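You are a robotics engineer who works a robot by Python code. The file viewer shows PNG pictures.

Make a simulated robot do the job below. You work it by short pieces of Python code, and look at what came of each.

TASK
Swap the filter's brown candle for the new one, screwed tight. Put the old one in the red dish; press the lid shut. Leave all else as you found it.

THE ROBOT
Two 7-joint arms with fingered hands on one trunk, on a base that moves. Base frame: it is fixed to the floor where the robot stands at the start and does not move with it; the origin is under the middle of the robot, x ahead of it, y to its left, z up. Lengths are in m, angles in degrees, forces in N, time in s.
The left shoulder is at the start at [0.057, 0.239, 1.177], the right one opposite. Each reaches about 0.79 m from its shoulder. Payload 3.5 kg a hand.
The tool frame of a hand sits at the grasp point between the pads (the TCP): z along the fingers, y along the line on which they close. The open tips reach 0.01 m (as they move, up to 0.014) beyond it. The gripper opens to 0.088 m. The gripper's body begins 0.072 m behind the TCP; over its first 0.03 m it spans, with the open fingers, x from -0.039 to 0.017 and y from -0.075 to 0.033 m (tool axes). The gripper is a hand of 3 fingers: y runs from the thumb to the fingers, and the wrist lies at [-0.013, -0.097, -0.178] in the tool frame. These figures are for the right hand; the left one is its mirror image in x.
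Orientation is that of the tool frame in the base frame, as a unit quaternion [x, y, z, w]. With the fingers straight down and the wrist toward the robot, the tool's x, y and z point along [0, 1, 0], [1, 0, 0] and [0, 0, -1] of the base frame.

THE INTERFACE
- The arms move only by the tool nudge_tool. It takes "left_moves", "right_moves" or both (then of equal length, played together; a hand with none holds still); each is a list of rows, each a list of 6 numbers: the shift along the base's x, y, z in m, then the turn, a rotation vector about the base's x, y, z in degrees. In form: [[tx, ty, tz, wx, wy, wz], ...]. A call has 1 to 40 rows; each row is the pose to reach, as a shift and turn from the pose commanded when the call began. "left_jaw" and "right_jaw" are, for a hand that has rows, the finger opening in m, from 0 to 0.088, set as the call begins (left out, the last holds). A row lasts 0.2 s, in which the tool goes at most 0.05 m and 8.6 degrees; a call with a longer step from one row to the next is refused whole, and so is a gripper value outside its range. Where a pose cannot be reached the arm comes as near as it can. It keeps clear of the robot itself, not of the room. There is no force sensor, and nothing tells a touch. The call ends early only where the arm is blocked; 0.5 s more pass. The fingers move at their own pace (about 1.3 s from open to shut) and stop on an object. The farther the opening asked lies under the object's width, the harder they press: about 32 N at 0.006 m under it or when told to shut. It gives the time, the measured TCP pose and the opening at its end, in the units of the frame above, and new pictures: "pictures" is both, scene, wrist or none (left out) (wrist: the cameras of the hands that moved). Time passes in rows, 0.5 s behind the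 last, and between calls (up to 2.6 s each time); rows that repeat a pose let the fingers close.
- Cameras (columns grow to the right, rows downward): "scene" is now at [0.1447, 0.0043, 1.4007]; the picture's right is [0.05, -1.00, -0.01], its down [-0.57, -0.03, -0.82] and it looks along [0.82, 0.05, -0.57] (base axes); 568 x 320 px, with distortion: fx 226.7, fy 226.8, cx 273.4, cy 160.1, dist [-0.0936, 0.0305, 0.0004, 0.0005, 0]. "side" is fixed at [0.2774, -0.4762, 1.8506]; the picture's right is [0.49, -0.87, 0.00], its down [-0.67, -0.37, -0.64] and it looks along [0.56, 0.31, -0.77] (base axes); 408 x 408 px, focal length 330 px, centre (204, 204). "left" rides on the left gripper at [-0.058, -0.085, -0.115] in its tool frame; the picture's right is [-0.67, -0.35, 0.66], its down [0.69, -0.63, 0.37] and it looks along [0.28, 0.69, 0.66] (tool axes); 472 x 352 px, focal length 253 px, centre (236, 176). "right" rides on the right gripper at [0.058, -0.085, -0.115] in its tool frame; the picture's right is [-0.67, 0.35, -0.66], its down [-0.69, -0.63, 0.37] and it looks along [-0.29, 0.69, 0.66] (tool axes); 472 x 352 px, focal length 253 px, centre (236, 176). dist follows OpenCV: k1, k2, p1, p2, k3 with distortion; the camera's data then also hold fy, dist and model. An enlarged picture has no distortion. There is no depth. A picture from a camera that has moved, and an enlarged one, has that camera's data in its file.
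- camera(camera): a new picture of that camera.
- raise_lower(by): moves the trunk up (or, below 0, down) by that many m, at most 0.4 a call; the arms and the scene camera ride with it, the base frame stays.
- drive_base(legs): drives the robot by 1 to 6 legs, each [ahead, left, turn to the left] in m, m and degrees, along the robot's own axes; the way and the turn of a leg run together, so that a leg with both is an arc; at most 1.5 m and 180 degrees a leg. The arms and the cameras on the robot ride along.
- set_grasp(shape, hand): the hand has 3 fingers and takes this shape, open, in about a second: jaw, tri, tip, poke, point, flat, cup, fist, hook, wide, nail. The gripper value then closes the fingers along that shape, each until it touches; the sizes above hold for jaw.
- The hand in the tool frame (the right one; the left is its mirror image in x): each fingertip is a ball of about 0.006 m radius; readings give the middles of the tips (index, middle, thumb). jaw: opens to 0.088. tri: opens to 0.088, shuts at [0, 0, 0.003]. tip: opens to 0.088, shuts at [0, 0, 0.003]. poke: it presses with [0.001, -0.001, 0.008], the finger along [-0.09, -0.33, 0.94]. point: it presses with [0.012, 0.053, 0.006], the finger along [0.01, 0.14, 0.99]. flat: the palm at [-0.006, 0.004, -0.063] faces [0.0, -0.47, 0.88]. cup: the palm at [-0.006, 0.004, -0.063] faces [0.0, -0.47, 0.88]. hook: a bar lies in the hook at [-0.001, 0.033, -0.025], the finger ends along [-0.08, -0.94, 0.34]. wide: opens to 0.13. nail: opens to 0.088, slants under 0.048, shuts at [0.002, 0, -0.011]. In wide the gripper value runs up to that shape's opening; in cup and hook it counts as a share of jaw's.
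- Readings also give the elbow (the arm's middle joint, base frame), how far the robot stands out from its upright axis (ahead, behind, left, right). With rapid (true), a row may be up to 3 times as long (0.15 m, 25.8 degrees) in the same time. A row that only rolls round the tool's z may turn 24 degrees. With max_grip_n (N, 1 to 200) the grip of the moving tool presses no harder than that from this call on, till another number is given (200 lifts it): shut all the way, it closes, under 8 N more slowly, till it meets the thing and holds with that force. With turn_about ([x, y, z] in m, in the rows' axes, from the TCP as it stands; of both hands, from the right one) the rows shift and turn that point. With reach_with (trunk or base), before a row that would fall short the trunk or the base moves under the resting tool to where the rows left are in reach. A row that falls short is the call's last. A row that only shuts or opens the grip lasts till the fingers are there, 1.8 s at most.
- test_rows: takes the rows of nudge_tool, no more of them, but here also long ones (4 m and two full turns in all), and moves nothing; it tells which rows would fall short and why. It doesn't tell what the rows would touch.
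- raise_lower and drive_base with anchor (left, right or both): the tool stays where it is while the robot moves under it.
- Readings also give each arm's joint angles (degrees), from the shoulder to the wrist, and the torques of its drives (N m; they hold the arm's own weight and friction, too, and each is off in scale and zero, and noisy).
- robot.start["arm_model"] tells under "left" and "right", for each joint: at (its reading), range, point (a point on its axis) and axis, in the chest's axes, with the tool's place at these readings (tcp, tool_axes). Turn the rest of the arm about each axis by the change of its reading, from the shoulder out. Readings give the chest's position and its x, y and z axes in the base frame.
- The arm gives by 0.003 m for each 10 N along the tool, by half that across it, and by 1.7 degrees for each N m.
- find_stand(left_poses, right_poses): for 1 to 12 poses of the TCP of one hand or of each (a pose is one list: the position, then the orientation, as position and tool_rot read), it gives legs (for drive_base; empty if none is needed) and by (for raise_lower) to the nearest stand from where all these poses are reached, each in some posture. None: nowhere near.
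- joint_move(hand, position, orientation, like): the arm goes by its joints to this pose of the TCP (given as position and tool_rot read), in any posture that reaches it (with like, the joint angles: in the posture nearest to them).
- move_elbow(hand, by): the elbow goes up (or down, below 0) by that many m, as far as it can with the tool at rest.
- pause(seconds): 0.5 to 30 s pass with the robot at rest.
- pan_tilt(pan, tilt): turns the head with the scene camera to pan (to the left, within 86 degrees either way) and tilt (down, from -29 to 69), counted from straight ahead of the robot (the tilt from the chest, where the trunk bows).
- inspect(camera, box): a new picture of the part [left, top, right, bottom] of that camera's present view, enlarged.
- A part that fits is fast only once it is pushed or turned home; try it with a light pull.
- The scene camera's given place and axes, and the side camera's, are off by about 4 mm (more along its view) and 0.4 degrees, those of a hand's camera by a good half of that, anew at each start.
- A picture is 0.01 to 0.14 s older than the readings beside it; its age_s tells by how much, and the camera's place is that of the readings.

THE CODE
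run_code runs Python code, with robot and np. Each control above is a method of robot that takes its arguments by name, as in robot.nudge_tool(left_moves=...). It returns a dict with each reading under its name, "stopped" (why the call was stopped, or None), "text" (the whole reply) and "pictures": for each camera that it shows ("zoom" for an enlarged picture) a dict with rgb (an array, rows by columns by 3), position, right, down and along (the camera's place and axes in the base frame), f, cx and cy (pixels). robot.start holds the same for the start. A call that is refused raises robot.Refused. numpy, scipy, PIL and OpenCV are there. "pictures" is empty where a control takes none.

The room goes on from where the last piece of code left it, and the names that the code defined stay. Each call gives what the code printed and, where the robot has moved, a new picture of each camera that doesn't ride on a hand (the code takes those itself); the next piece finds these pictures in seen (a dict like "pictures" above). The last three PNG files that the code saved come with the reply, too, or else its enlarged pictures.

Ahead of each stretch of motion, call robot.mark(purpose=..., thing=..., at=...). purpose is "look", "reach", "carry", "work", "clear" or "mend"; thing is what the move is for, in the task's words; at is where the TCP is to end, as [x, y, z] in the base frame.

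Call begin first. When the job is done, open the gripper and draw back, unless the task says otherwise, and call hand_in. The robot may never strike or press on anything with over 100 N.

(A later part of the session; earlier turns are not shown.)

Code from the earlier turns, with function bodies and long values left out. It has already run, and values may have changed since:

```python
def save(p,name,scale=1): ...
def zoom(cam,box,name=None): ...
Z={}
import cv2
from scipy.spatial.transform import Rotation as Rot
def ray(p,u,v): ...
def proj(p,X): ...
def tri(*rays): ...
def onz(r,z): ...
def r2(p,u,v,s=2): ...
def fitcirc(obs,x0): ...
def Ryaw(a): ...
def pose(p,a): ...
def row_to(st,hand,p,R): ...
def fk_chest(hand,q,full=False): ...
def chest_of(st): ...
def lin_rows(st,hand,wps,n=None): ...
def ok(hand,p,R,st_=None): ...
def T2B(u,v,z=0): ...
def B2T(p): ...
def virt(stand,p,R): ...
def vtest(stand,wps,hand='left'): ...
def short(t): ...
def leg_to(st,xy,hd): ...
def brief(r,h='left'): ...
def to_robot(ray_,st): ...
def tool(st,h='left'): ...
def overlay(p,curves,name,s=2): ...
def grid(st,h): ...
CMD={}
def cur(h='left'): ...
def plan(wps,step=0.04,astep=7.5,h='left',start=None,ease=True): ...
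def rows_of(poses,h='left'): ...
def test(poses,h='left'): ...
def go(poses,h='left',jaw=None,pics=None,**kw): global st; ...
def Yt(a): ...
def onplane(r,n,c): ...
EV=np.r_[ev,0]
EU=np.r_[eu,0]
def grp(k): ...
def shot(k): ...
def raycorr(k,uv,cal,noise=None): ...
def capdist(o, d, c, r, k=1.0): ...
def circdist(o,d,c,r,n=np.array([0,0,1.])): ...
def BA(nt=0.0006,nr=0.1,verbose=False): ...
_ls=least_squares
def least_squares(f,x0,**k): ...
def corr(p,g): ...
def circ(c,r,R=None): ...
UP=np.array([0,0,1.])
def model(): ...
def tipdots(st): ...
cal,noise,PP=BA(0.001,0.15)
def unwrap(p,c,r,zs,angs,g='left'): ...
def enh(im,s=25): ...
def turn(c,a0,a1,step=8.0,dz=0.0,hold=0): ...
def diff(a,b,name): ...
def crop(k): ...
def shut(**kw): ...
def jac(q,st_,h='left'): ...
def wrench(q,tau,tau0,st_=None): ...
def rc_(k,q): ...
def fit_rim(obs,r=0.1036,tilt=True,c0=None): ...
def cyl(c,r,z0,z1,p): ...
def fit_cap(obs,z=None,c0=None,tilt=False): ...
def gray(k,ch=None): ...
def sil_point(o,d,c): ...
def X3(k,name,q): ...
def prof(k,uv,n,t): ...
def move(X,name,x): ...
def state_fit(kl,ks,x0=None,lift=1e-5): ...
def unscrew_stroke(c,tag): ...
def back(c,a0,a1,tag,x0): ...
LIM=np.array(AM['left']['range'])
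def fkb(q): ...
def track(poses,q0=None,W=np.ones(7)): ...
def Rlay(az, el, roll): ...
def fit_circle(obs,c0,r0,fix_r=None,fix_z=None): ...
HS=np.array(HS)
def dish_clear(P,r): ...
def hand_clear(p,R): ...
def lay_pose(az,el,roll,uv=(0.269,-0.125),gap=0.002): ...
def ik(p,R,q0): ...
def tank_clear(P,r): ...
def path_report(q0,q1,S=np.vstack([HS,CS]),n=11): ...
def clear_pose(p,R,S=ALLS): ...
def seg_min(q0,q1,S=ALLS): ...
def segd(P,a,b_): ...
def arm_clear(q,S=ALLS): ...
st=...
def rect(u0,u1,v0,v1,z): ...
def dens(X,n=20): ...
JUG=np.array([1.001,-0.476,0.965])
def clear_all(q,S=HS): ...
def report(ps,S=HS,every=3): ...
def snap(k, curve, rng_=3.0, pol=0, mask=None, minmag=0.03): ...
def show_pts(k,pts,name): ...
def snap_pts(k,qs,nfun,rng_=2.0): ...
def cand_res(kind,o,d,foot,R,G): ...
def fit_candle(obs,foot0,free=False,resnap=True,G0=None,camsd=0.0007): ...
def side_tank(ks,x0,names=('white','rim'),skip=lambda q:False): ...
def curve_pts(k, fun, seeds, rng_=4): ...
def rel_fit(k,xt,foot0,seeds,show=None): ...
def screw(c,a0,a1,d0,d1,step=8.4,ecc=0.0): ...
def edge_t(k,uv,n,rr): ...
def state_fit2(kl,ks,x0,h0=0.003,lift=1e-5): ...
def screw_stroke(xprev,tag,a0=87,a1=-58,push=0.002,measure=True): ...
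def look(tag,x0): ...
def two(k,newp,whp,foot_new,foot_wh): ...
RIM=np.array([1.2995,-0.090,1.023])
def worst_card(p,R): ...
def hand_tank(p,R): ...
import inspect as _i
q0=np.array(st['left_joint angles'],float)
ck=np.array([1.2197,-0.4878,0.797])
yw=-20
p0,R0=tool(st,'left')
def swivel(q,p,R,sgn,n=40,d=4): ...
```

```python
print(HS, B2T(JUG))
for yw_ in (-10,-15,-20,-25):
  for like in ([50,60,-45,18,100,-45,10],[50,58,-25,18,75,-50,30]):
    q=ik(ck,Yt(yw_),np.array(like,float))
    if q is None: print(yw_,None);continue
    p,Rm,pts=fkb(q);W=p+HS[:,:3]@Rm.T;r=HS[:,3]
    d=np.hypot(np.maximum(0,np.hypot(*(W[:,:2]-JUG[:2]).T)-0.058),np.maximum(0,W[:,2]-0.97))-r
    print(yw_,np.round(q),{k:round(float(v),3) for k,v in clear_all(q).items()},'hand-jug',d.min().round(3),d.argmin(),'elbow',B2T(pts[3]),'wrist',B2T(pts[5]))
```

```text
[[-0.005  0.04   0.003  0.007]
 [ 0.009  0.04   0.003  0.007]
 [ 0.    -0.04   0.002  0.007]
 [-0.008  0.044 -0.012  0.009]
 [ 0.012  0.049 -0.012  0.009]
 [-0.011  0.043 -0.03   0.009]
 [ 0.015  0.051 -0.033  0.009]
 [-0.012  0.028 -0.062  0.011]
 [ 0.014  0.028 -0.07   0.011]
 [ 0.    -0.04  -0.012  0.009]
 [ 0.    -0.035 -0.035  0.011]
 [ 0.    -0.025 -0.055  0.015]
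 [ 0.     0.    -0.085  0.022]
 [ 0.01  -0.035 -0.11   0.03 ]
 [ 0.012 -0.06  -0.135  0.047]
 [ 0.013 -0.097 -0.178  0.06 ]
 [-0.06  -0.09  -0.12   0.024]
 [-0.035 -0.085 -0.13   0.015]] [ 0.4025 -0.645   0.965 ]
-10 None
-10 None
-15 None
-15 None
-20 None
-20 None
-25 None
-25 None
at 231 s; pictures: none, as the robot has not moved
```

```python
def ik2(p,R,q0):
    def f(q):
        pp,RR,_=fkb(q);return np.r_[(pp-p)*100,(R*Rot.from_matrix(RR).inv()).as_rotvec()*20,(q-q0)*2e-4]
    s=_ls(f,np.clip(q0,LIM[:,0]+3,LIM[:,1]-3),bounds=(LIM[:,0]+2,LIM[:,1]-2),max_nfev=200)
    return s.x,s.fun[:6]
for yw_ in (0,-10,-15,-20,-25):
    q,e=ik2(ck,Yt(yw_),np.array([50,58,-25,18,75,-50,30.]));print(yw_,np.round(q),np.round(e,2),{k:round(float(v),3) for k,v in clear_all(q).items()})
    r=robot.find_stand(left_poses=[list(ck)+list(Yt(yw_).as_quat())]);print('   ',r['text'][:300])
print(st['trunk travel left (down, up)'],st['chest position'],st['chest axes'],st['stands out'])
print(test([(ck,Yt(-20))]))
```

```text
0 [ 52.  56. -50.  11. 101. -38.   8.] [-0.21  0.14  0.09  0.09  0.16 -0.03] {'tank': 0.191, 'jug': 0.027, 'card': 0.065, 'wall': 0.407, 'back': 0.117, 'low': 0.032}
    legs: [[0.15, 0.0, 0.0], [0.0, 0.0, -15.0]]
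by: -0.1
-10 [ 51.  58. -52.  11. 116. -39. -11.] [-0.51  0.32  0.22  0.19  0.39 -0.13] {'tank': 0.176, 'jug': 0.029, 'card': 0.071, 'wall': 0.403, 'back': 0.124, 'low': 0.033}
    legs: [[0.15, 0.0, 0.0], [0.0, 0.0, -15.0]]
by: -0.1
-15 [ 51.  58. -55.  11. 124. -40. -20.] [-0.7   0.43  0.3   0.25  0.55 -0.2 ] {'tank': 0.17, 'jug': 0.032, 'card': 0.074, 'wall': 0.401, 'back': 0.128, 'low': 0.034}
    legs: [[0.15, 0.0, 0.0], [0.0, 0.0, -15.0]]
by: -0.1
-20 [ 51.  59. -58.  11. 133. -41. -28.] [-0.93  0.56  0.39  0.31  0.73 -0.31] {'tank': 0.164, 'jug': 0.035, 'card': 0.077, 'wall': 0.4, 'back': 0.133, 'low': 0.035}
    legs: [[0.15, 0.0, 0.0], [0.0, 0.0, -15.0]]
by: -0.1
-25 [ 49.  59. -49.  11. 129. -44. -34.] [-1.18  0.7   0.49  0.38  0.95 -0.43] {'tank': 0.159, 'jug': 0.039, 'card': 0.079, 'wall': 0.398, 'back': 0.139, 'low': 0.036}
    legs: [[0.15, 0.0, 0.0], [0.0, 0.0, -15.0]]
by: -0.1
[-0.25, 0.205] [0.4486, -0.0918, 1.175] [[0.1652, -0.9798, -0.1123], [0.9861, 0.1664, -0.0009], [0.0196, -0.1105, 0.9937]] [0.512, 0.258, 0.785, 0.545]
left hand would fall short: row 1 (row 1: joint 1, 5 at its end (1 is at the shoulder); short by 0.203 m and 29.0 degrees; the last pose is in reach with the trunk moved by -0.15 m; with reach_with the robot looks for a place from which the rows are in reach)
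left fingertips at the last pose, as now bent (base frame): [[1.234, -0.523, 0.793], [1.247, -0.516, 0.793], [1.201, -0.453, 0.795]]
at 231 s; pictures: scene, side
```

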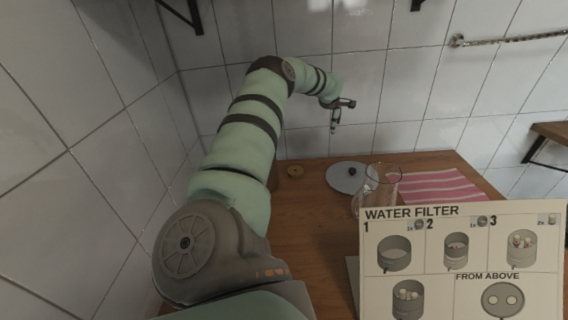

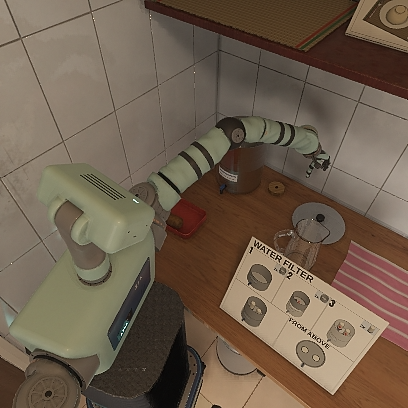

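```python
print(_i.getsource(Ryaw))
import types
mine={'R0','p0','q0','q1','res','rng','P','o','cs','c','hv','hov','like','a','f','r','d','W','p','Rm','pts','q','e','ps','qa','qs','sgn'}
for n_,f_ in list(globals().items()):
    if isinstance(f_,types.FunctionType) and f_.__module__ in (None,'__main__',globals().get('__name__')):
        def names(co):
            import dis
            s={i.argval for i in dis.get_instructions(co) if i.opname in('LOAD_GLOBAL','LOAD_NAME')}
            for k in co.co_consts:
                if isinstance(k,types.CodeType): s|=names(k)
            return s
        u=names(f_.__code__)&mine
        if u: print(n_,u)
```

```text
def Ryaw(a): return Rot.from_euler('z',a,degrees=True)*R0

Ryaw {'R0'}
at 231 s; pictures: none, as the robot has not moved
```

```python
R0=Rot.from_matrix(np.array([[0,1,0],[1,0,0],[0,0,-1.]]))
print('check',(Yt(-20)*CMD['left'][1].inv()).magnitude())
print(test([(ck,Yt(-20))]).split('\n')[0])
for yw_ in (-10,-15,-20,-25):
    q,e=ik2(ck,Yt(yw_),np.array([50,58,-25,18,75,-50,30.]));print(yw_,np.round(q),np.round(e,2),{k:round(float(v),3) for k,v in clear_all(q).items()})
pa=tool(st,'left')[0]
for dz,du,dv in [(0.12,-0.02,0),(0.16,-0.03,-0.02),(0.17,-0.04,-0.03),(0.18,-0.04,-0.035),(0.2,-0.05,-0.05)]:
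    hv=ck+dz*UP+du*EU+dv*EV
    q1=ik(hv,Yt(yw),np.array([45,76,-32,55,78,-62,50.]))
    cs=[clear_all(q0+(q1-q0)*t) for t in np.linspace(0,1,25)]
    print(dz,np.round(q1),{k:round(float(min(c[k] for c in cs)),3) for k in cs[0]})
    P=np.array([fkb(q0+(q1-q0)*t)[0] for t in np.linspace(0,1,25)])
    print('  maxdev',max(segd(p,pa,hv) for p in P))
    ps=plan([(ck+0.07*UP,Yt(yw)),(ck,Yt(yw))],start=(hv,Yt(yw)),step=0.03)
    o=track(ps,q1);cs=[clear_all(x[0]) for x in o]
    print('  down',{k:round(float(min(c[k] for c in cs)),3) for k in cs[0]},np.round(o[-1][0]))
```

```text
check 0.0
left hand would fall short: row 1 (row 1: joint 1, 5 at its end (1 is at the shoulder); short by 0.201 m and 0.0 degrees; another posture of the arm reaches the last pose; with reach_with the robot looks for a place from which the rows are in reach)
-10 [ 54.  53. -46.  11.  72. -44.  48.] [-0.05  0.04  0.02  0.03  0.03  0.  ] {'tank': 0.224, 'jug': 0.007, 'card': 0.05, 'wall': 0.415, 'back': 0.114, 'low': 0.031}
-15 [ 53.  54. -42.  11.  74. -42.  39.] [-0.01  0.    0.    0.    0.    0.  ] {'tank': 0.216, 'jug': 0.014, 'card': 0.053, 'wall': 0.413, 'back': 0.113, 'low': 0.031}
-20 [ 52.  54. -36.  11.  75. -41.  29.] [-0.  0.  0.  0.  0. -0.] {'tank': 0.208, 'jug': 0.021, 'card': 0.057, 'wall': 0.411, 'back': 0.113, 'low': 0.031}
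-25 [ 52.  55. -41.  11.  85. -39.  19.] [-0.04  0.03  0.02  0.02  0.03 -0.  ] {'tank': 0.2, 'jug': 0.028, 'card': 0.061, 'wall': 0.409, 'back': 0.114, 'low': 0.031}
0.12 [ 40.  77. -34.  57.  76. -65.  63.] {'tank': 0.059, 'jug': 0.051, 'card': 0.166, 'wall': 0.256, 'back': 0.061, 'low': 0.145}
  maxdev 0.15966723200513588
  down {'tank': 0.181, 'jug': 0.021, 'card': 0.059, 'wall': 0.361, 'back': 0.113, 'low': 0.031} [ 51.  54. -35.  12.  73. -42.  30.]
0.16 [ 45.  78. -34.  59.  77. -72.  66.] {'tank': 0.074, 'jug': 0.084, 'card': 0.169, 'wall': 0.259, 'back': 0.068, 'low': 0.175}
  maxdev 0.14657669415776683
  down {'tank': 0.184, 'jug': 0.021, 'card': 0.059, 'wall': 0.363, 'back': 0.113, 'low': 0.031} [ 51.  54. -35.  13.  73. -42.  30.]
0.17 [ 46.  78. -34.  61.  78. -75.  69.] {'tank': 0.079, 'jug': 0.074, 'card': 0.169, 'wall': 0.26, 'back': 0.073, 'low': 0.18}
  maxdev 0.14032055864007656
  down {'tank': 0.184, 'jug': 0.021, 'card': 0.059, 'wall': 0.363, 'back': 0.113, 'low': 0.031} [ 51.  54. -35.  13.  73. -42.  30.]
0.18 [ 48.  78. -34.  61.  78. -77.  68.] {'tank': 0.081, 'jug': 0.075, 'card': 0.168, 'wall': 0.26, 'back': 0.072, 'low': 0.186}
  maxdev 0.1406862009607506
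  down {'tank': 0.184, 'jug': 0.021, 'card': 0.059, 'wall': 0.365, 'back': 0.113, 'low': 0.031} [ 51.  54. -36.  13.  73. -42.  30.]
0.2 [ 52.  77. -34.  61.  78. -81.  71.] {'tank': 0.086, 'jug': 0.069, 'card': 0.167, 'wall': 0.261, 'back': 0.075, 'low': 0.195}
  maxdev 0.13629790573100134
  down {'tank': 0.184, 'jug': 0.021, 'card': 0.059, 'wall': 0.367, 'back': 0.113, 'low': 0.031} [ 51.  54. -35.  13.  73. -42.  30.]
at 231 s; pictures: scene, side
```

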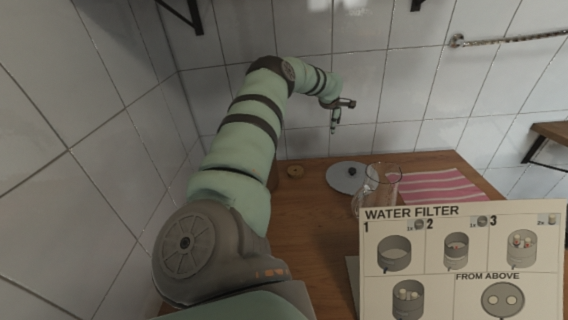

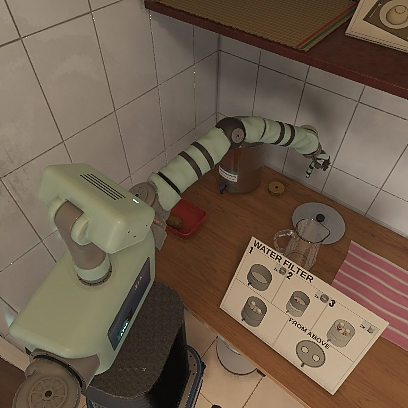

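```python
hv=ck+0.15*UP-0.03*EU-0.015*EV
q1=ik(hv,Yt(yw),np.array([45,77,-34,58,77,-70,65.]))
cs=[clear_all(q0+(q1-q0)*t) for t in np.linspace(0,1,25)]
print(np.round(q1),{k:round(float(min(c[k] for c in cs)),3) for k in cs[0]})
robot.mark(purpose='reach',thing='lid',at=[float(x) for x in ck])
st=robot.joint_move(hand='left',position=[float(x) for x in hv],orientation=[float(x) for x in Yt(yw).as_quat()],like=[float(x) for x in q1])
CMD.clear();print(st['text']);brief(st)
save(robot.camera(camera='left')['pictures']['left'],'L_now.png',2)
```

```text
[ 43.  78. -34.  60.  77. -70.  66.] {'tank': 0.072, 'jug': 0.076, 'card': 0.17, 'wall': 0.259, 'back': 0.068, 'low': 0.168}
clock: 233.8
left_position: [1.1868, -0.4966, 0.9467]
left_tool_rot: [0.868, 0.497, 0.0, -0.003]
left_opening: 0.0623
left_shape: jaw
left_fingertips: [[-0.0061, 0.0378, 0.0032], [0.0093, 0.0381, 0.002], [-0.0002, -0.0382, 0.0019]]
left_joint angles: [42.1, 78.1, -31.8, 60.8, 76.9, -71.7, 66.2]
left_joint torques: [7.16, 14.29, 6.92, 0.83, -0.08, 0.28, -0.07]
left_elbow: [0.982, -0.1748, 1.1373]
right_position: [0.3048, -0.5645, 1.1488]
right_tool_rot: [0.997, 0.083, -0.001, -0.001]
right_opening: 0.0877
right_shape: jaw
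right_fingertips: [[0.0054, 0.0492, 0.0021], [-0.0091, 0.0501, 0.0033], [0.0005, -0.0499, 0.001]]
right_joint angles: [83.8, 80.4, -45.5, 126.2, -135.9, 108.8, -149.5]
right_joint torques: [8.62, 3.6, 4.59, -1.22, -0.25, -0.19, 0.15]
right_elbow: [0.0077, -0.3888, 1.2483]
trunk travel left (down, up): [-0.25, 0.205]
robot x, y, heading: [0.4492, -0.0845, -80.4]
stands out: [0.571, 0.258, 0.719, 0.545]
chest position: [0.4489, -0.0922, 1.1747]
chest axes: [[0.1652, -0.9797, -0.1132], [0.9861, 0.1664, -0.001], [0.0198, -0.1115, 0.9936]]
head pan, tilt: [74.1, 34.0]
t 233.8 stopped None |pos [1.1868, -0.4966, 0.9467] rot [0.868, 0.497, 0.0, -0.003] open 0.0623
  q [42.1, 78.1, -31.8, 60.8, 76.9, -71.7, 66.2] tau [7.16, 14.29, 6.92, 0.83, -0.08, 0.28, -0.07] elbow [0.982, -0.1748, 1.1373] base [0.4492, -0.0845, -80.4] chest [0.4489, -0.0922, 1.1747]
at 234 s; pictures: scene, side, L_now.png
```

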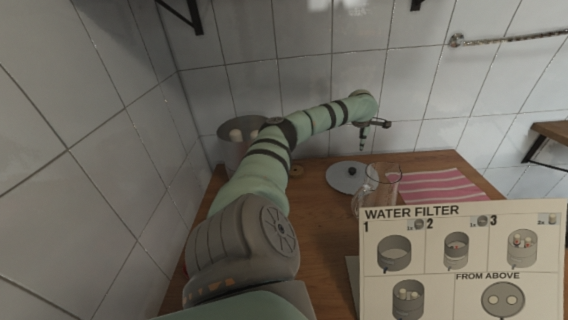

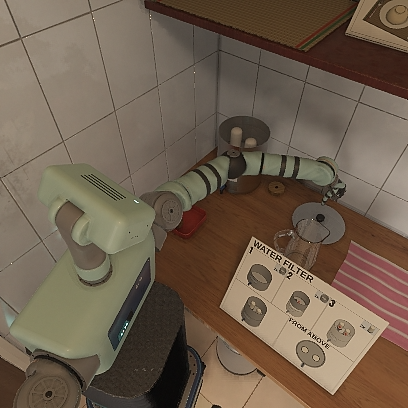

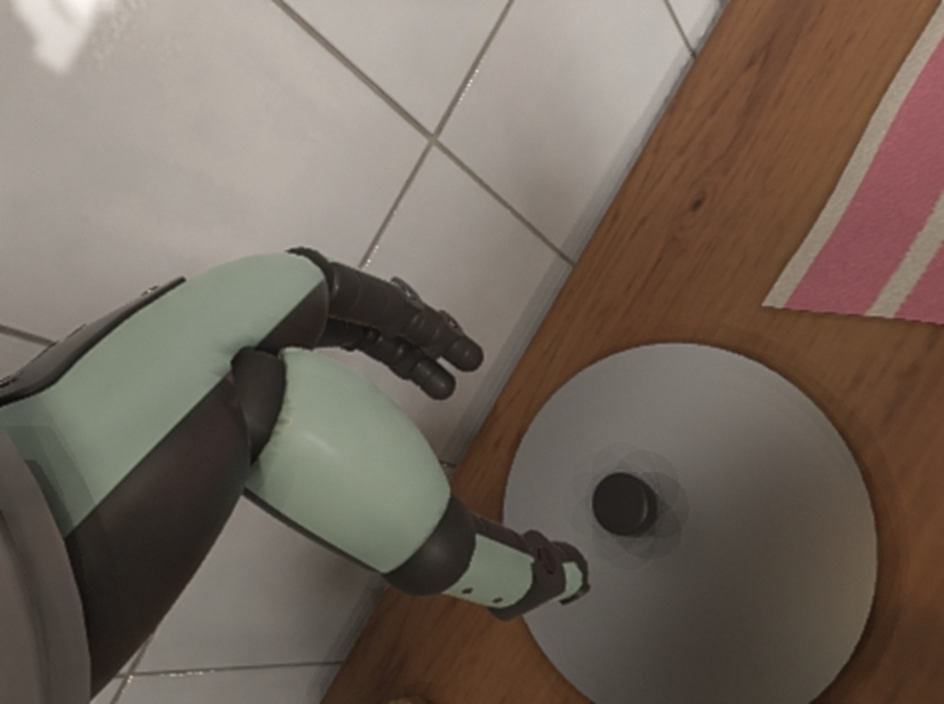

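```python
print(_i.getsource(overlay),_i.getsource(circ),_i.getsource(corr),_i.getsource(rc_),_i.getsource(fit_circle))
Z['Lk1']=zoom('left',[240,160,452,352])
LC=np.array([1.2196,-0.4876])
overlay(corr(Z['Lk1'],'left'),[circ(np.r_[LC,0.765],0.1065),circ(np.r_[LC,0.801],0.017),circ(np.r_[LC,0.789],0.017)],'ov.png')
Z['sdL0']=zoom('side',[195,95,305,205],'sd.png')
ps=plan([(ck+0.06*UP,Yt(yw)),(ck,Yt(yw))],step=0.03)
report(ps)
```

```text
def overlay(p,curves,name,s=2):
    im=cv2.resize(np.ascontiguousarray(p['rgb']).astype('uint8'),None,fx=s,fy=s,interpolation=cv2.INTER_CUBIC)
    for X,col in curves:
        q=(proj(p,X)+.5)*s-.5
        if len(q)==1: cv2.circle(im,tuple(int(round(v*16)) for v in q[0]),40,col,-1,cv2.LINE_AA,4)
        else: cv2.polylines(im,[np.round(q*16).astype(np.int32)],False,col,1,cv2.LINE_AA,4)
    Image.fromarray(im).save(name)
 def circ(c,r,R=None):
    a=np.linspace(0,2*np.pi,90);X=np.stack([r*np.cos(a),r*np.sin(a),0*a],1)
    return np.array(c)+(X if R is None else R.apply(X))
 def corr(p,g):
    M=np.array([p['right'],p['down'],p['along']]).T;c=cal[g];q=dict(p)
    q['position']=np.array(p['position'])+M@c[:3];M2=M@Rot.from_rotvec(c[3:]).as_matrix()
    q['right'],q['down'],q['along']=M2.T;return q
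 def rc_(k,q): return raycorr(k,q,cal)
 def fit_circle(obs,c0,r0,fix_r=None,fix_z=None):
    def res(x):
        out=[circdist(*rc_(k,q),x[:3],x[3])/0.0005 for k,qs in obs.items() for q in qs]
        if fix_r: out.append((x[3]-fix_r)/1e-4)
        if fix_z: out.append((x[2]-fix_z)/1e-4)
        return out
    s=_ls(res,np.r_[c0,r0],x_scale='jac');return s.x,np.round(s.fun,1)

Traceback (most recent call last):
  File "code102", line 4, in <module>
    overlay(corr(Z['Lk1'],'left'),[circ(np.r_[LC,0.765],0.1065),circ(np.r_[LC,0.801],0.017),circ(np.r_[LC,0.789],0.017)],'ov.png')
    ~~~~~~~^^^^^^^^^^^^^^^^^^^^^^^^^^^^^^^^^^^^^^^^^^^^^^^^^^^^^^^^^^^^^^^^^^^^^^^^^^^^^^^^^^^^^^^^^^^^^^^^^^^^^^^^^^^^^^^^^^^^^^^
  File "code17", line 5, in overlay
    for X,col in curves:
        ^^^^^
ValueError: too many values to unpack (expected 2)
at 234 s; pictures: 562_zoom.png
```

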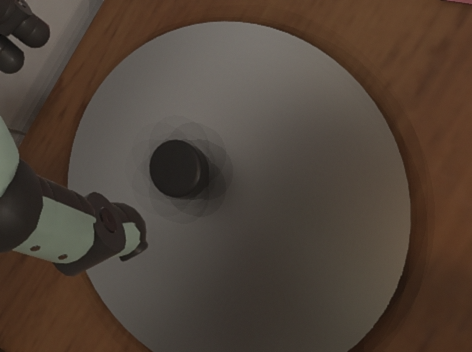

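```python
G_=(0,255,0);Y_=(255,255,0);Rd=(255,0,0)
overlay(corr(Z['Lk1'],'left'),[(circ(np.r_[LC,0.765],0.1065),G_),(circ(np.r_[LC,0.801],0.017),Y_)],'ov.png')
Z['sdL0']=zoom('side',[195,95,305,205],'sd.png')
ps=plan([(ck+0.06*UP,Yt(yw)),(ck,Yt(yw))],step=0.03)
report(ps)
```

```text
8 {'tank': 0.183, 'jug': 0.023, 'card': 0.066, 'wall': 0.361, 'back': 0.113, 'low': 0.031}
    [ 42.  76. -32.  58.  76. -70.  64.] [ 0.3297 -0.3599  1.1315] [ 0.5084 -0.5841  1.1145]
    [ 43.  68. -33.  42.  72. -57.  52.] [ 0.3195 -0.3859  1.0986] [ 0.5323 -0.5717  1.0461]
    [ 47.  58. -35.  22.  70. -45.  38.] [ 0.2991 -0.4299  1.071 ] [ 0.5329 -0.5713  0.9822]
    [ 50.  56. -34.  16.  71. -43.  33.] [ 0.293  -0.4449  1.0701] [ 0.5328 -0.5713  0.9748]
every row is in reach
at 234 s; pictures: scene, side, ov.png, sd.png
```

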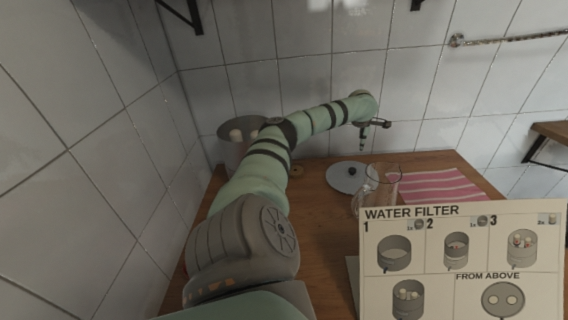

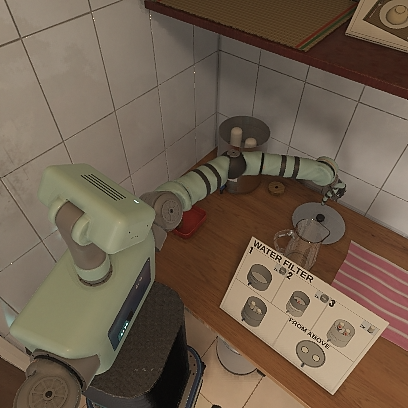

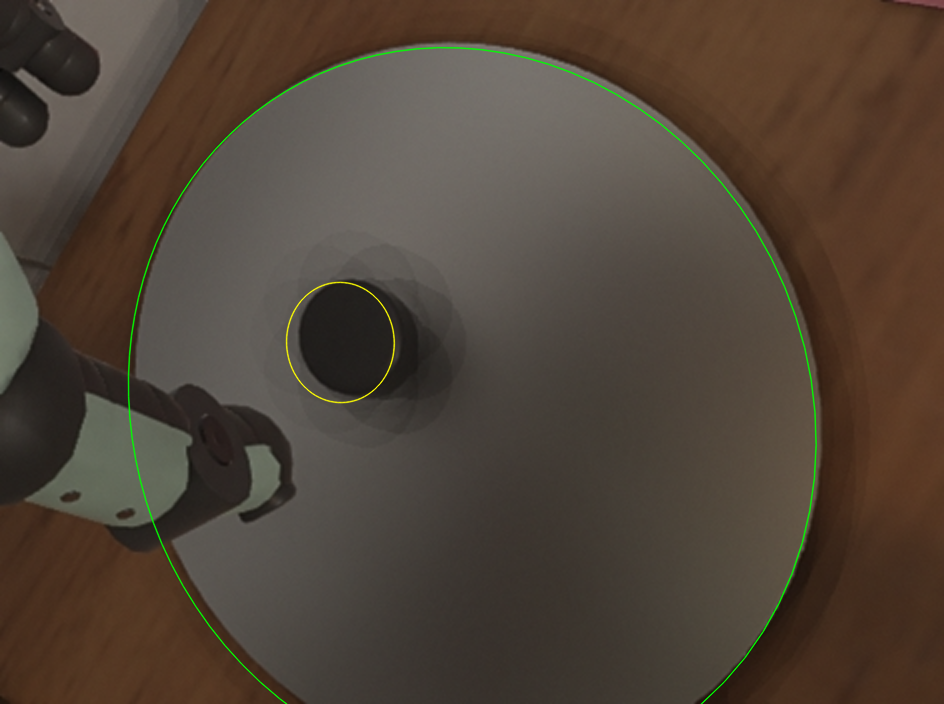

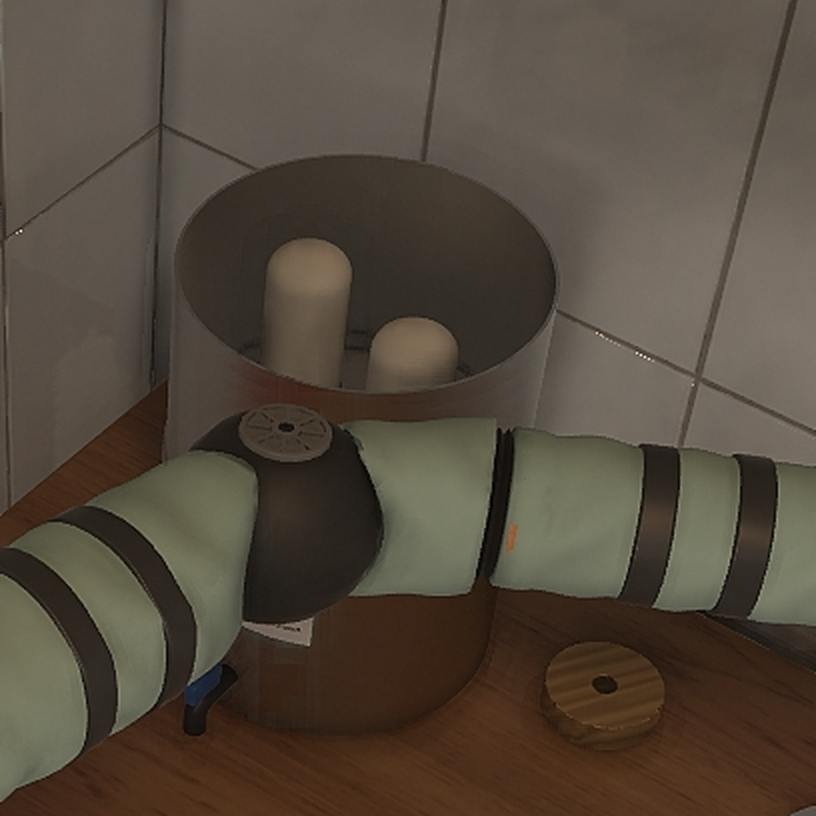

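```python
def edge_pts(k,group,c,r,rng_=10,n=72,Rc=None,sign=0,minmag=3,mask=lambda uv:True):
    cam=corr(Z[k],group);im=cv2.GaussianBlur(np.asarray(Z[k]['rgb']).astype(np.float32),(0,0),0.7)
    from scipy.ndimage import map_coordinates as mc
    out=[]
    for a in np.linspace(0,2*np.pi,n,endpoint=False):
        e=np.array([np.cos(a),np.sin(a),0]);tn=np.array([-np.sin(a),np.cos(a),0])
        if Rc is not None: e=Rc.apply(e);tn=Rc.apply(tn)
        uv=proj(cam,(c+r*e)[None])[0];t2=proj(cam,(c+r*e+1e-4*tn)[None])[0]-uv;t2/=np.linalg.norm(t2);nn=np.array([t2[1],-t2[0]])
        if nn@(proj(cam,(c+r*1.01*e)[None])[0]-uv)<0: nn=-nn
        t=np.arange(-rng_,rng_+.01,.25);S=uv+t[:,None]*nn
        H,Wd=im.shape[:2]
        if S[:,0].min()<1 or S[:,1].min()<1 or S[:,0].max()>Wd-2 or S[:,1].max()>H-2 or not mask(uv*2): continue
        pr=np.stack([mc(im[...,ch],[S[:,1],S[:,0]],order=1) for ch in range(3)],1)
        g=np.gradient(pr,axis=0)*4
        m=np.linalg.norm(g,axis=1) if sign==0 else sign*g[:,2]
        i=int(np.argmax(m))
        if m[i]>minmag and 0<i<len(m)-1: out.append(tuple((S[i]+.5)*2-.5))
    return out
E=edge_pts('Lk1','left',np.r_[LC,0.765],0.1065,rng_=7,sign=-1,mask=lambda u:not(u[0]<200 and 340<u[1]<560))
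print(len(E))
for fz in (0.765,None):
    x,r_=fit_circle({'Lk1':E},np.r_[LC,0.765],0.1065,fix_r=0.1065,fix_z=fz);print(x,np.std(r_))
x,r_=fit_circle({'Lk1':E},np.r_[LC,0.765],0.1065,fix_z=0.765);print(x,np.std(r_))
Z['Lk2']=zoom('left',[285,222,345,282],'kn.png')
Z['sdk2']=zoom('side',[286,190,354,258],'sdk.png')
overlay(corr(Z['sdk2'],'side'),[(circ(np.r_[LC,0.765],0.1065),G_),(circ(np.r_[LC,0.801],0.017),Y_)],'sdk.png')
```

```text
50
[ 1.2186 -0.4902  0.7648  0.106 ] 0.6947925491760347
[ 1.2196 -0.4904  0.7625  0.1065] 0.2570497747468845
[ 1.2185 -0.4905  0.765   0.1056] 0.25357118682866214
at 234 s; pictures: kn.png, sdk.png
```

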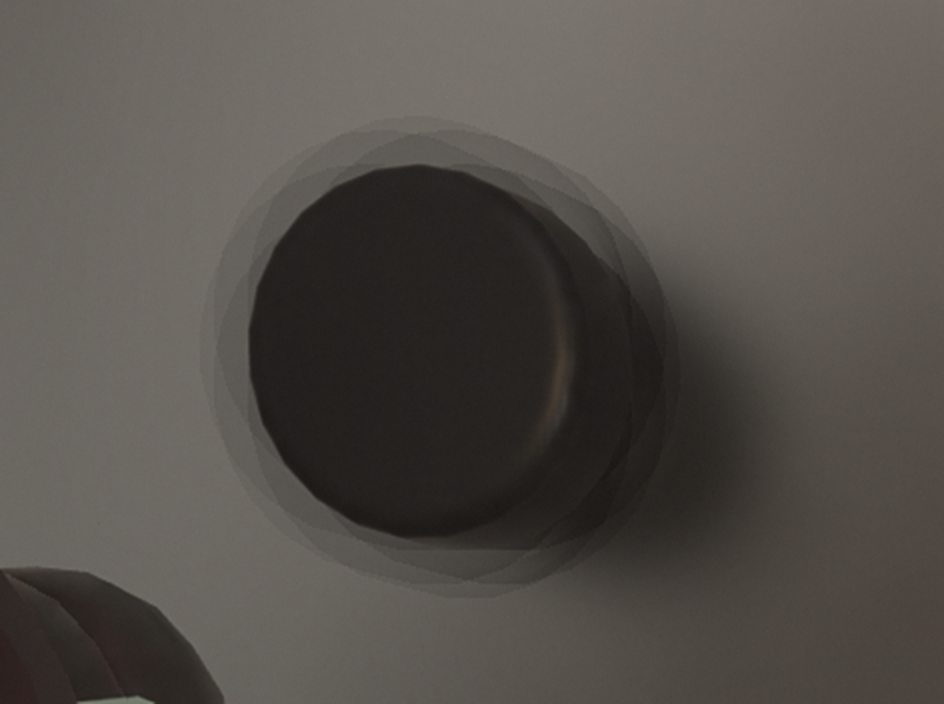

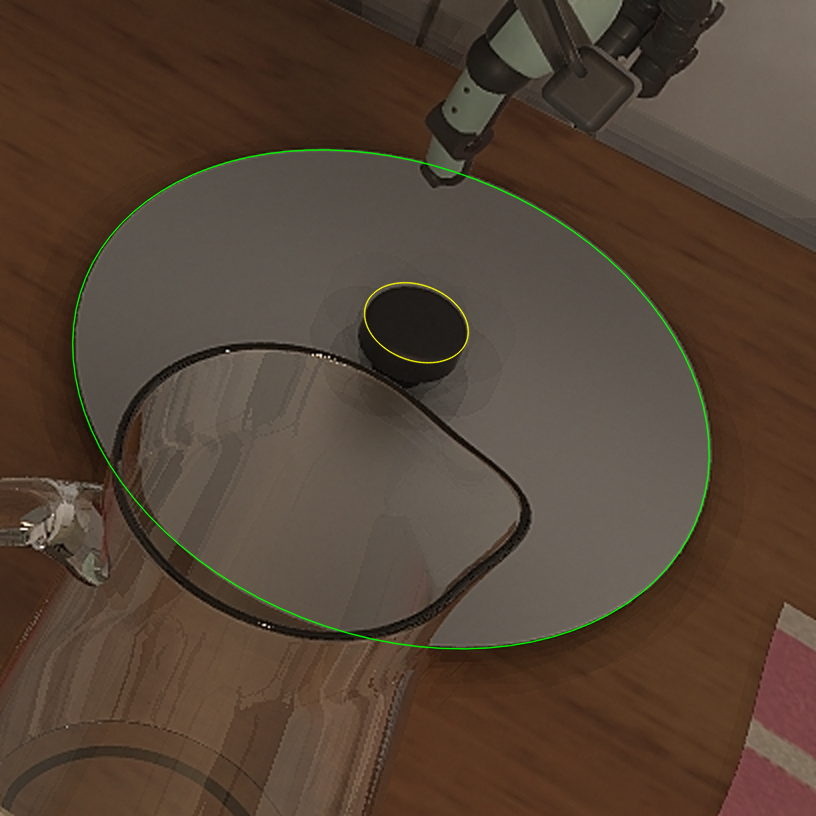

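```python
ck=np.array([1.2190,-0.4898,0.7965])
robot.mark(purpose='reach',thing='lid',at=[float(x) for x in ck])
ps=plan([(ck+0.075*UP,Yt(yw)),(ck+0.028*UP,Yt(yw))],step=0.03)
go(ps,jaw=0.062)
Z['Lk3']=zoom('left',[180,120,472,338])
E=edge_pts('Lk3','left',np.r_[ck[:2],0.764],0.106,rng_=9,sign=-1,mask=lambda u:u[0]>330)
x,r_=fit_circle({'Lk3':E},np.r_[LC,0.765],0.1065,fix_r=0.1062);print(len(E),x,np.std(r_))
overlay(corr(Z['Lk3'],'left'),[(circ(np.r_[ck[:2],0.764],0.106),G_),(circ(np.r_[ck[:2],0.800],0.0165),Y_)]+[(np.array([p]),Rd) for p in []],'ov.png')
Z['sdk3']=zoom('side',[286,180,354,248],'sdk.png')
```

```text
t 235.4 stopped None |pos [1.2183, -0.4909, 0.8251] rot [0.87, 0.494, 0.0, 0.002] open 0.0607
  q [43.8, 62.6, -33.1, 32.8, 69.7, -49.8, 45.2] tau [8.01, 13.5, 3.45, 1.34, -0.1, 0.19, 0.03] elbow [0.9497, -0.2245, 1.0782] base [0.4492, -0.0845, -80.4] chest [0.4488, -0.0924, 1.1746]
  err [-0.0007 -0.0011  0.0006] [-0.199  -0.1135 -0.2228]
9 [ 1.2196 -0.489   0.7633  0.1062] 0.0632455532033676
at 235 s; pictures: scene, side, ov.png, sdk.png
```

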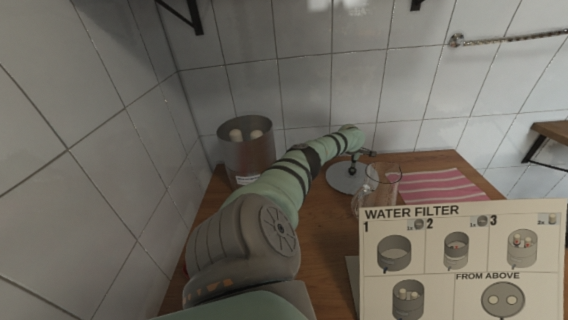

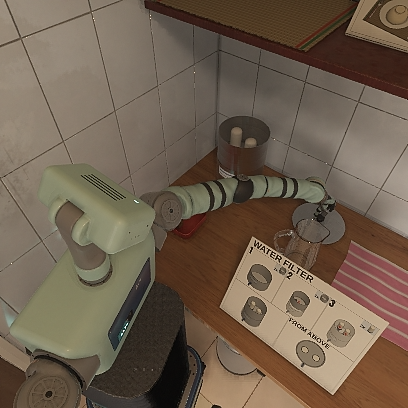

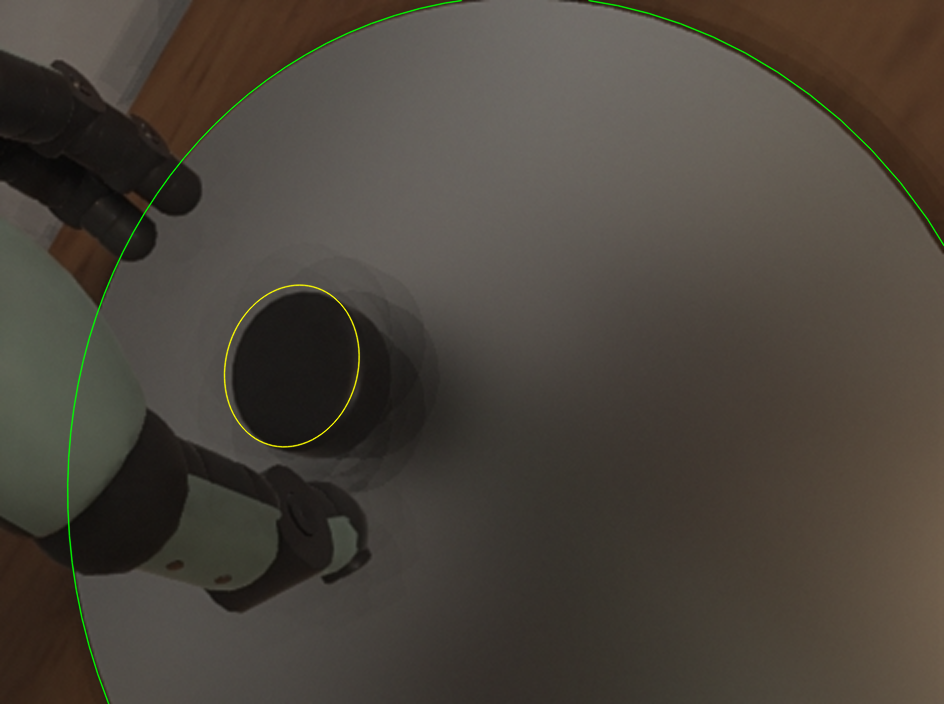

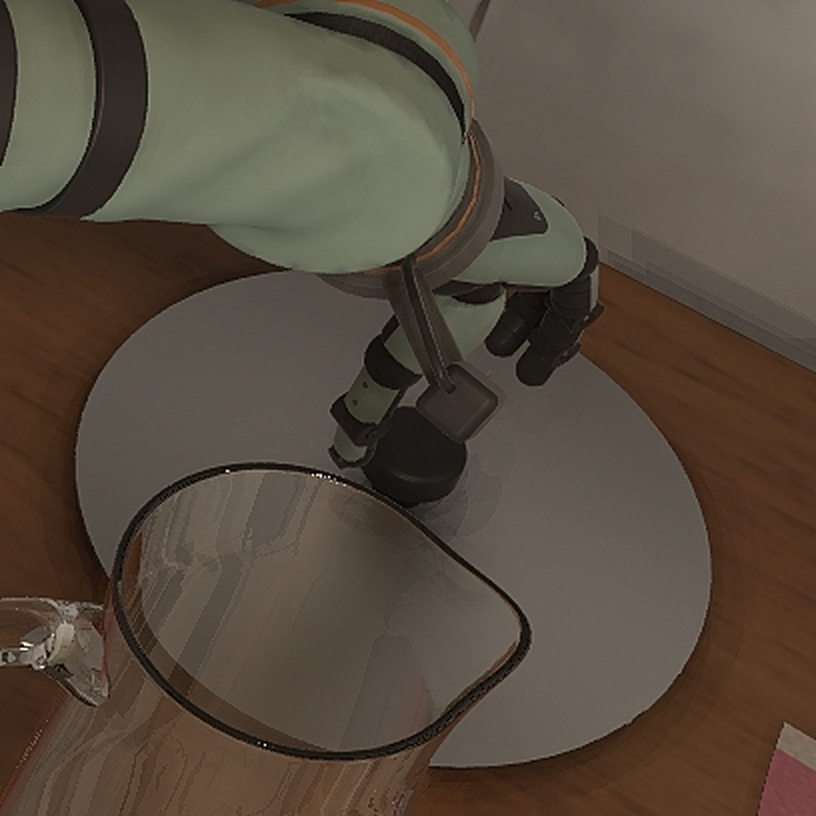

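```python
ck=np.array([1.2198,-0.4887,0.7945])
robot.mark(purpose='reach',thing='lid',at=[float(x) for x in ck])
ps=plan([(ck,Yt(yw))],step=0.012)
print(test(ps).split('\n')[0])
go(ps)
tau_open=np.array(st['left_joint torques'])
shut(max_grip_n=200)
print(st['left_fingertips'])
Z['Lk4']=zoom('left',[180,120,472,338],'l.png')
Z['sdk4']=zoom('side',[286,180,354,248],'sdk.png')
```

```text
every row is in reach
t 236.8 stopped None |pos [1.2202, -0.4899, 0.7946] rot [0.87, 0.494, 0.0, 0.002] open 0.0607
  q [48.6, 56.5, -35.3, 18.3, 72.5, -42.4, 33.9] tau [9.27, 12.4, 1.9, 1.2, 0.01, 0.25, 0.03] elbow [0.9339, -0.2549, 1.0685] base [0.4492, -0.0845, -80.4] chest [0.4488, -0.0929, 1.1747]
  err [ 0.0004 -0.0012  0.0001] [-0.199  -0.1135 -0.2228]
t 239.0 stopped None |pos [1.2204, -0.4898, 0.795] rot [0.87, 0.494, 0.0, 0.002] open 0.0231
  q [48.6, 56.5, -35.3, 18.3, 72.4, -42.4, 34.1] tau [8.79, 11.4, 1.24, 1.52, 0.04, 0.17, -0.02] elbow [0.9339, -0.2549, 1.0685] base [0.4492, -0.0845, -80.4] chest [0.4489, -0.0927, 1.1747]
  err [ 0.0006 -0.0011  0.0005] [-0.199  -0.1135 -0.2228]
[[-0.006, 0.0176, 0.0032], [0.0099, 0.0183, 0.0035], [-0.0013, -0.0197, 0.0019]]
at 239 s; pictures: scene, side, l.png, sdk.png
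```

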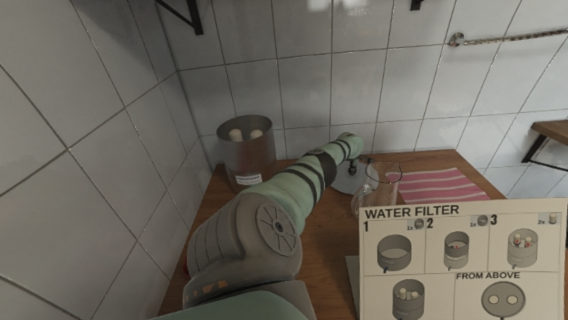

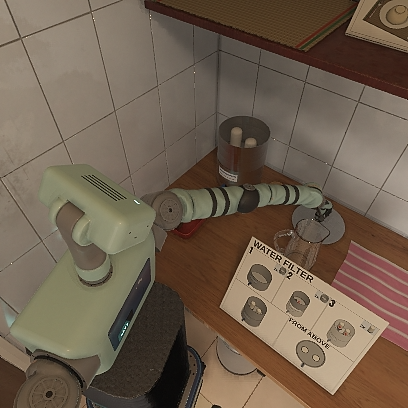

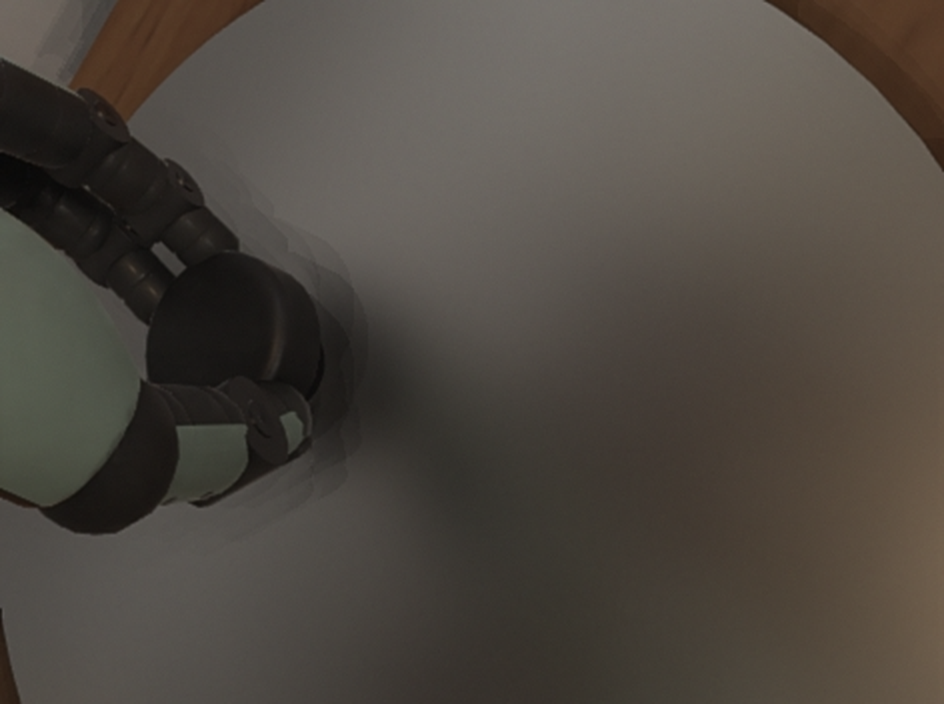

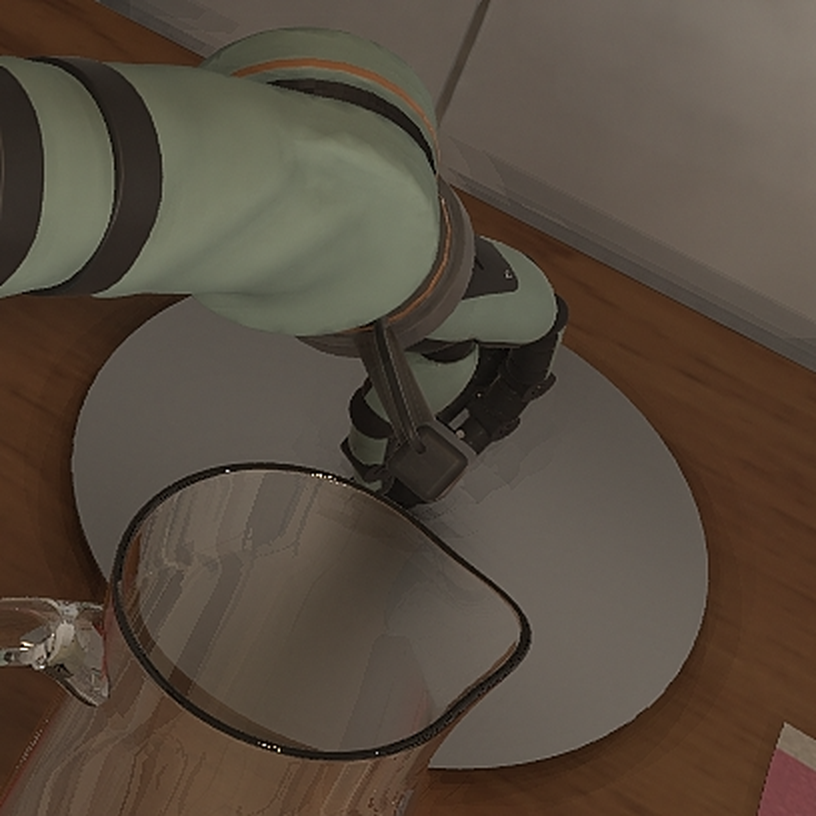

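```python
Z['sdR']=zoom('side',[208,104,280,176])
Z['scR']=zoom('scene',[198,100,298,156])
Z['Lg0']=robot.camera(camera='left')['pictures']['left']
st_g0=st
print(RIM)
overlay(corr(Z['sdR'],'side'),[(circ(RIM*[1,1,0]+[0,0,1.0225],0.1034),G_)],'a.png')
overlay(corr(Z['scR'],'scene'),[(circ(RIM*[1,1,0]+[0,0,1.0225],0.1034),G_)],'b.png')
overlay(corr(Z['Lg0'],'left'),[(circ(np.r_[1.2196,-0.489,0.7633],0.1062),G_)],'c.png')
print(cal)
```

```text
[ 1.2995 -0.09    1.023 ]
{'side': array([-0.0003,  0.0004, -0.0014,  0.0006,  0.0003, -0.005 ]), 'scene': array([-0.0004,  0.0027, -0.0002, -0.0015,  0.0075,  0.0087]), 'left': array([-0.0002,  0.0002,  0.0012, -0.0037, -0.0003, -0.0001]), 'right': array([ 0.0004,  0.0001, -0.0002, -0.0002,  0.0016,  0.0007])}
at 239 s; pictures: a.png, b.png, c.png
```

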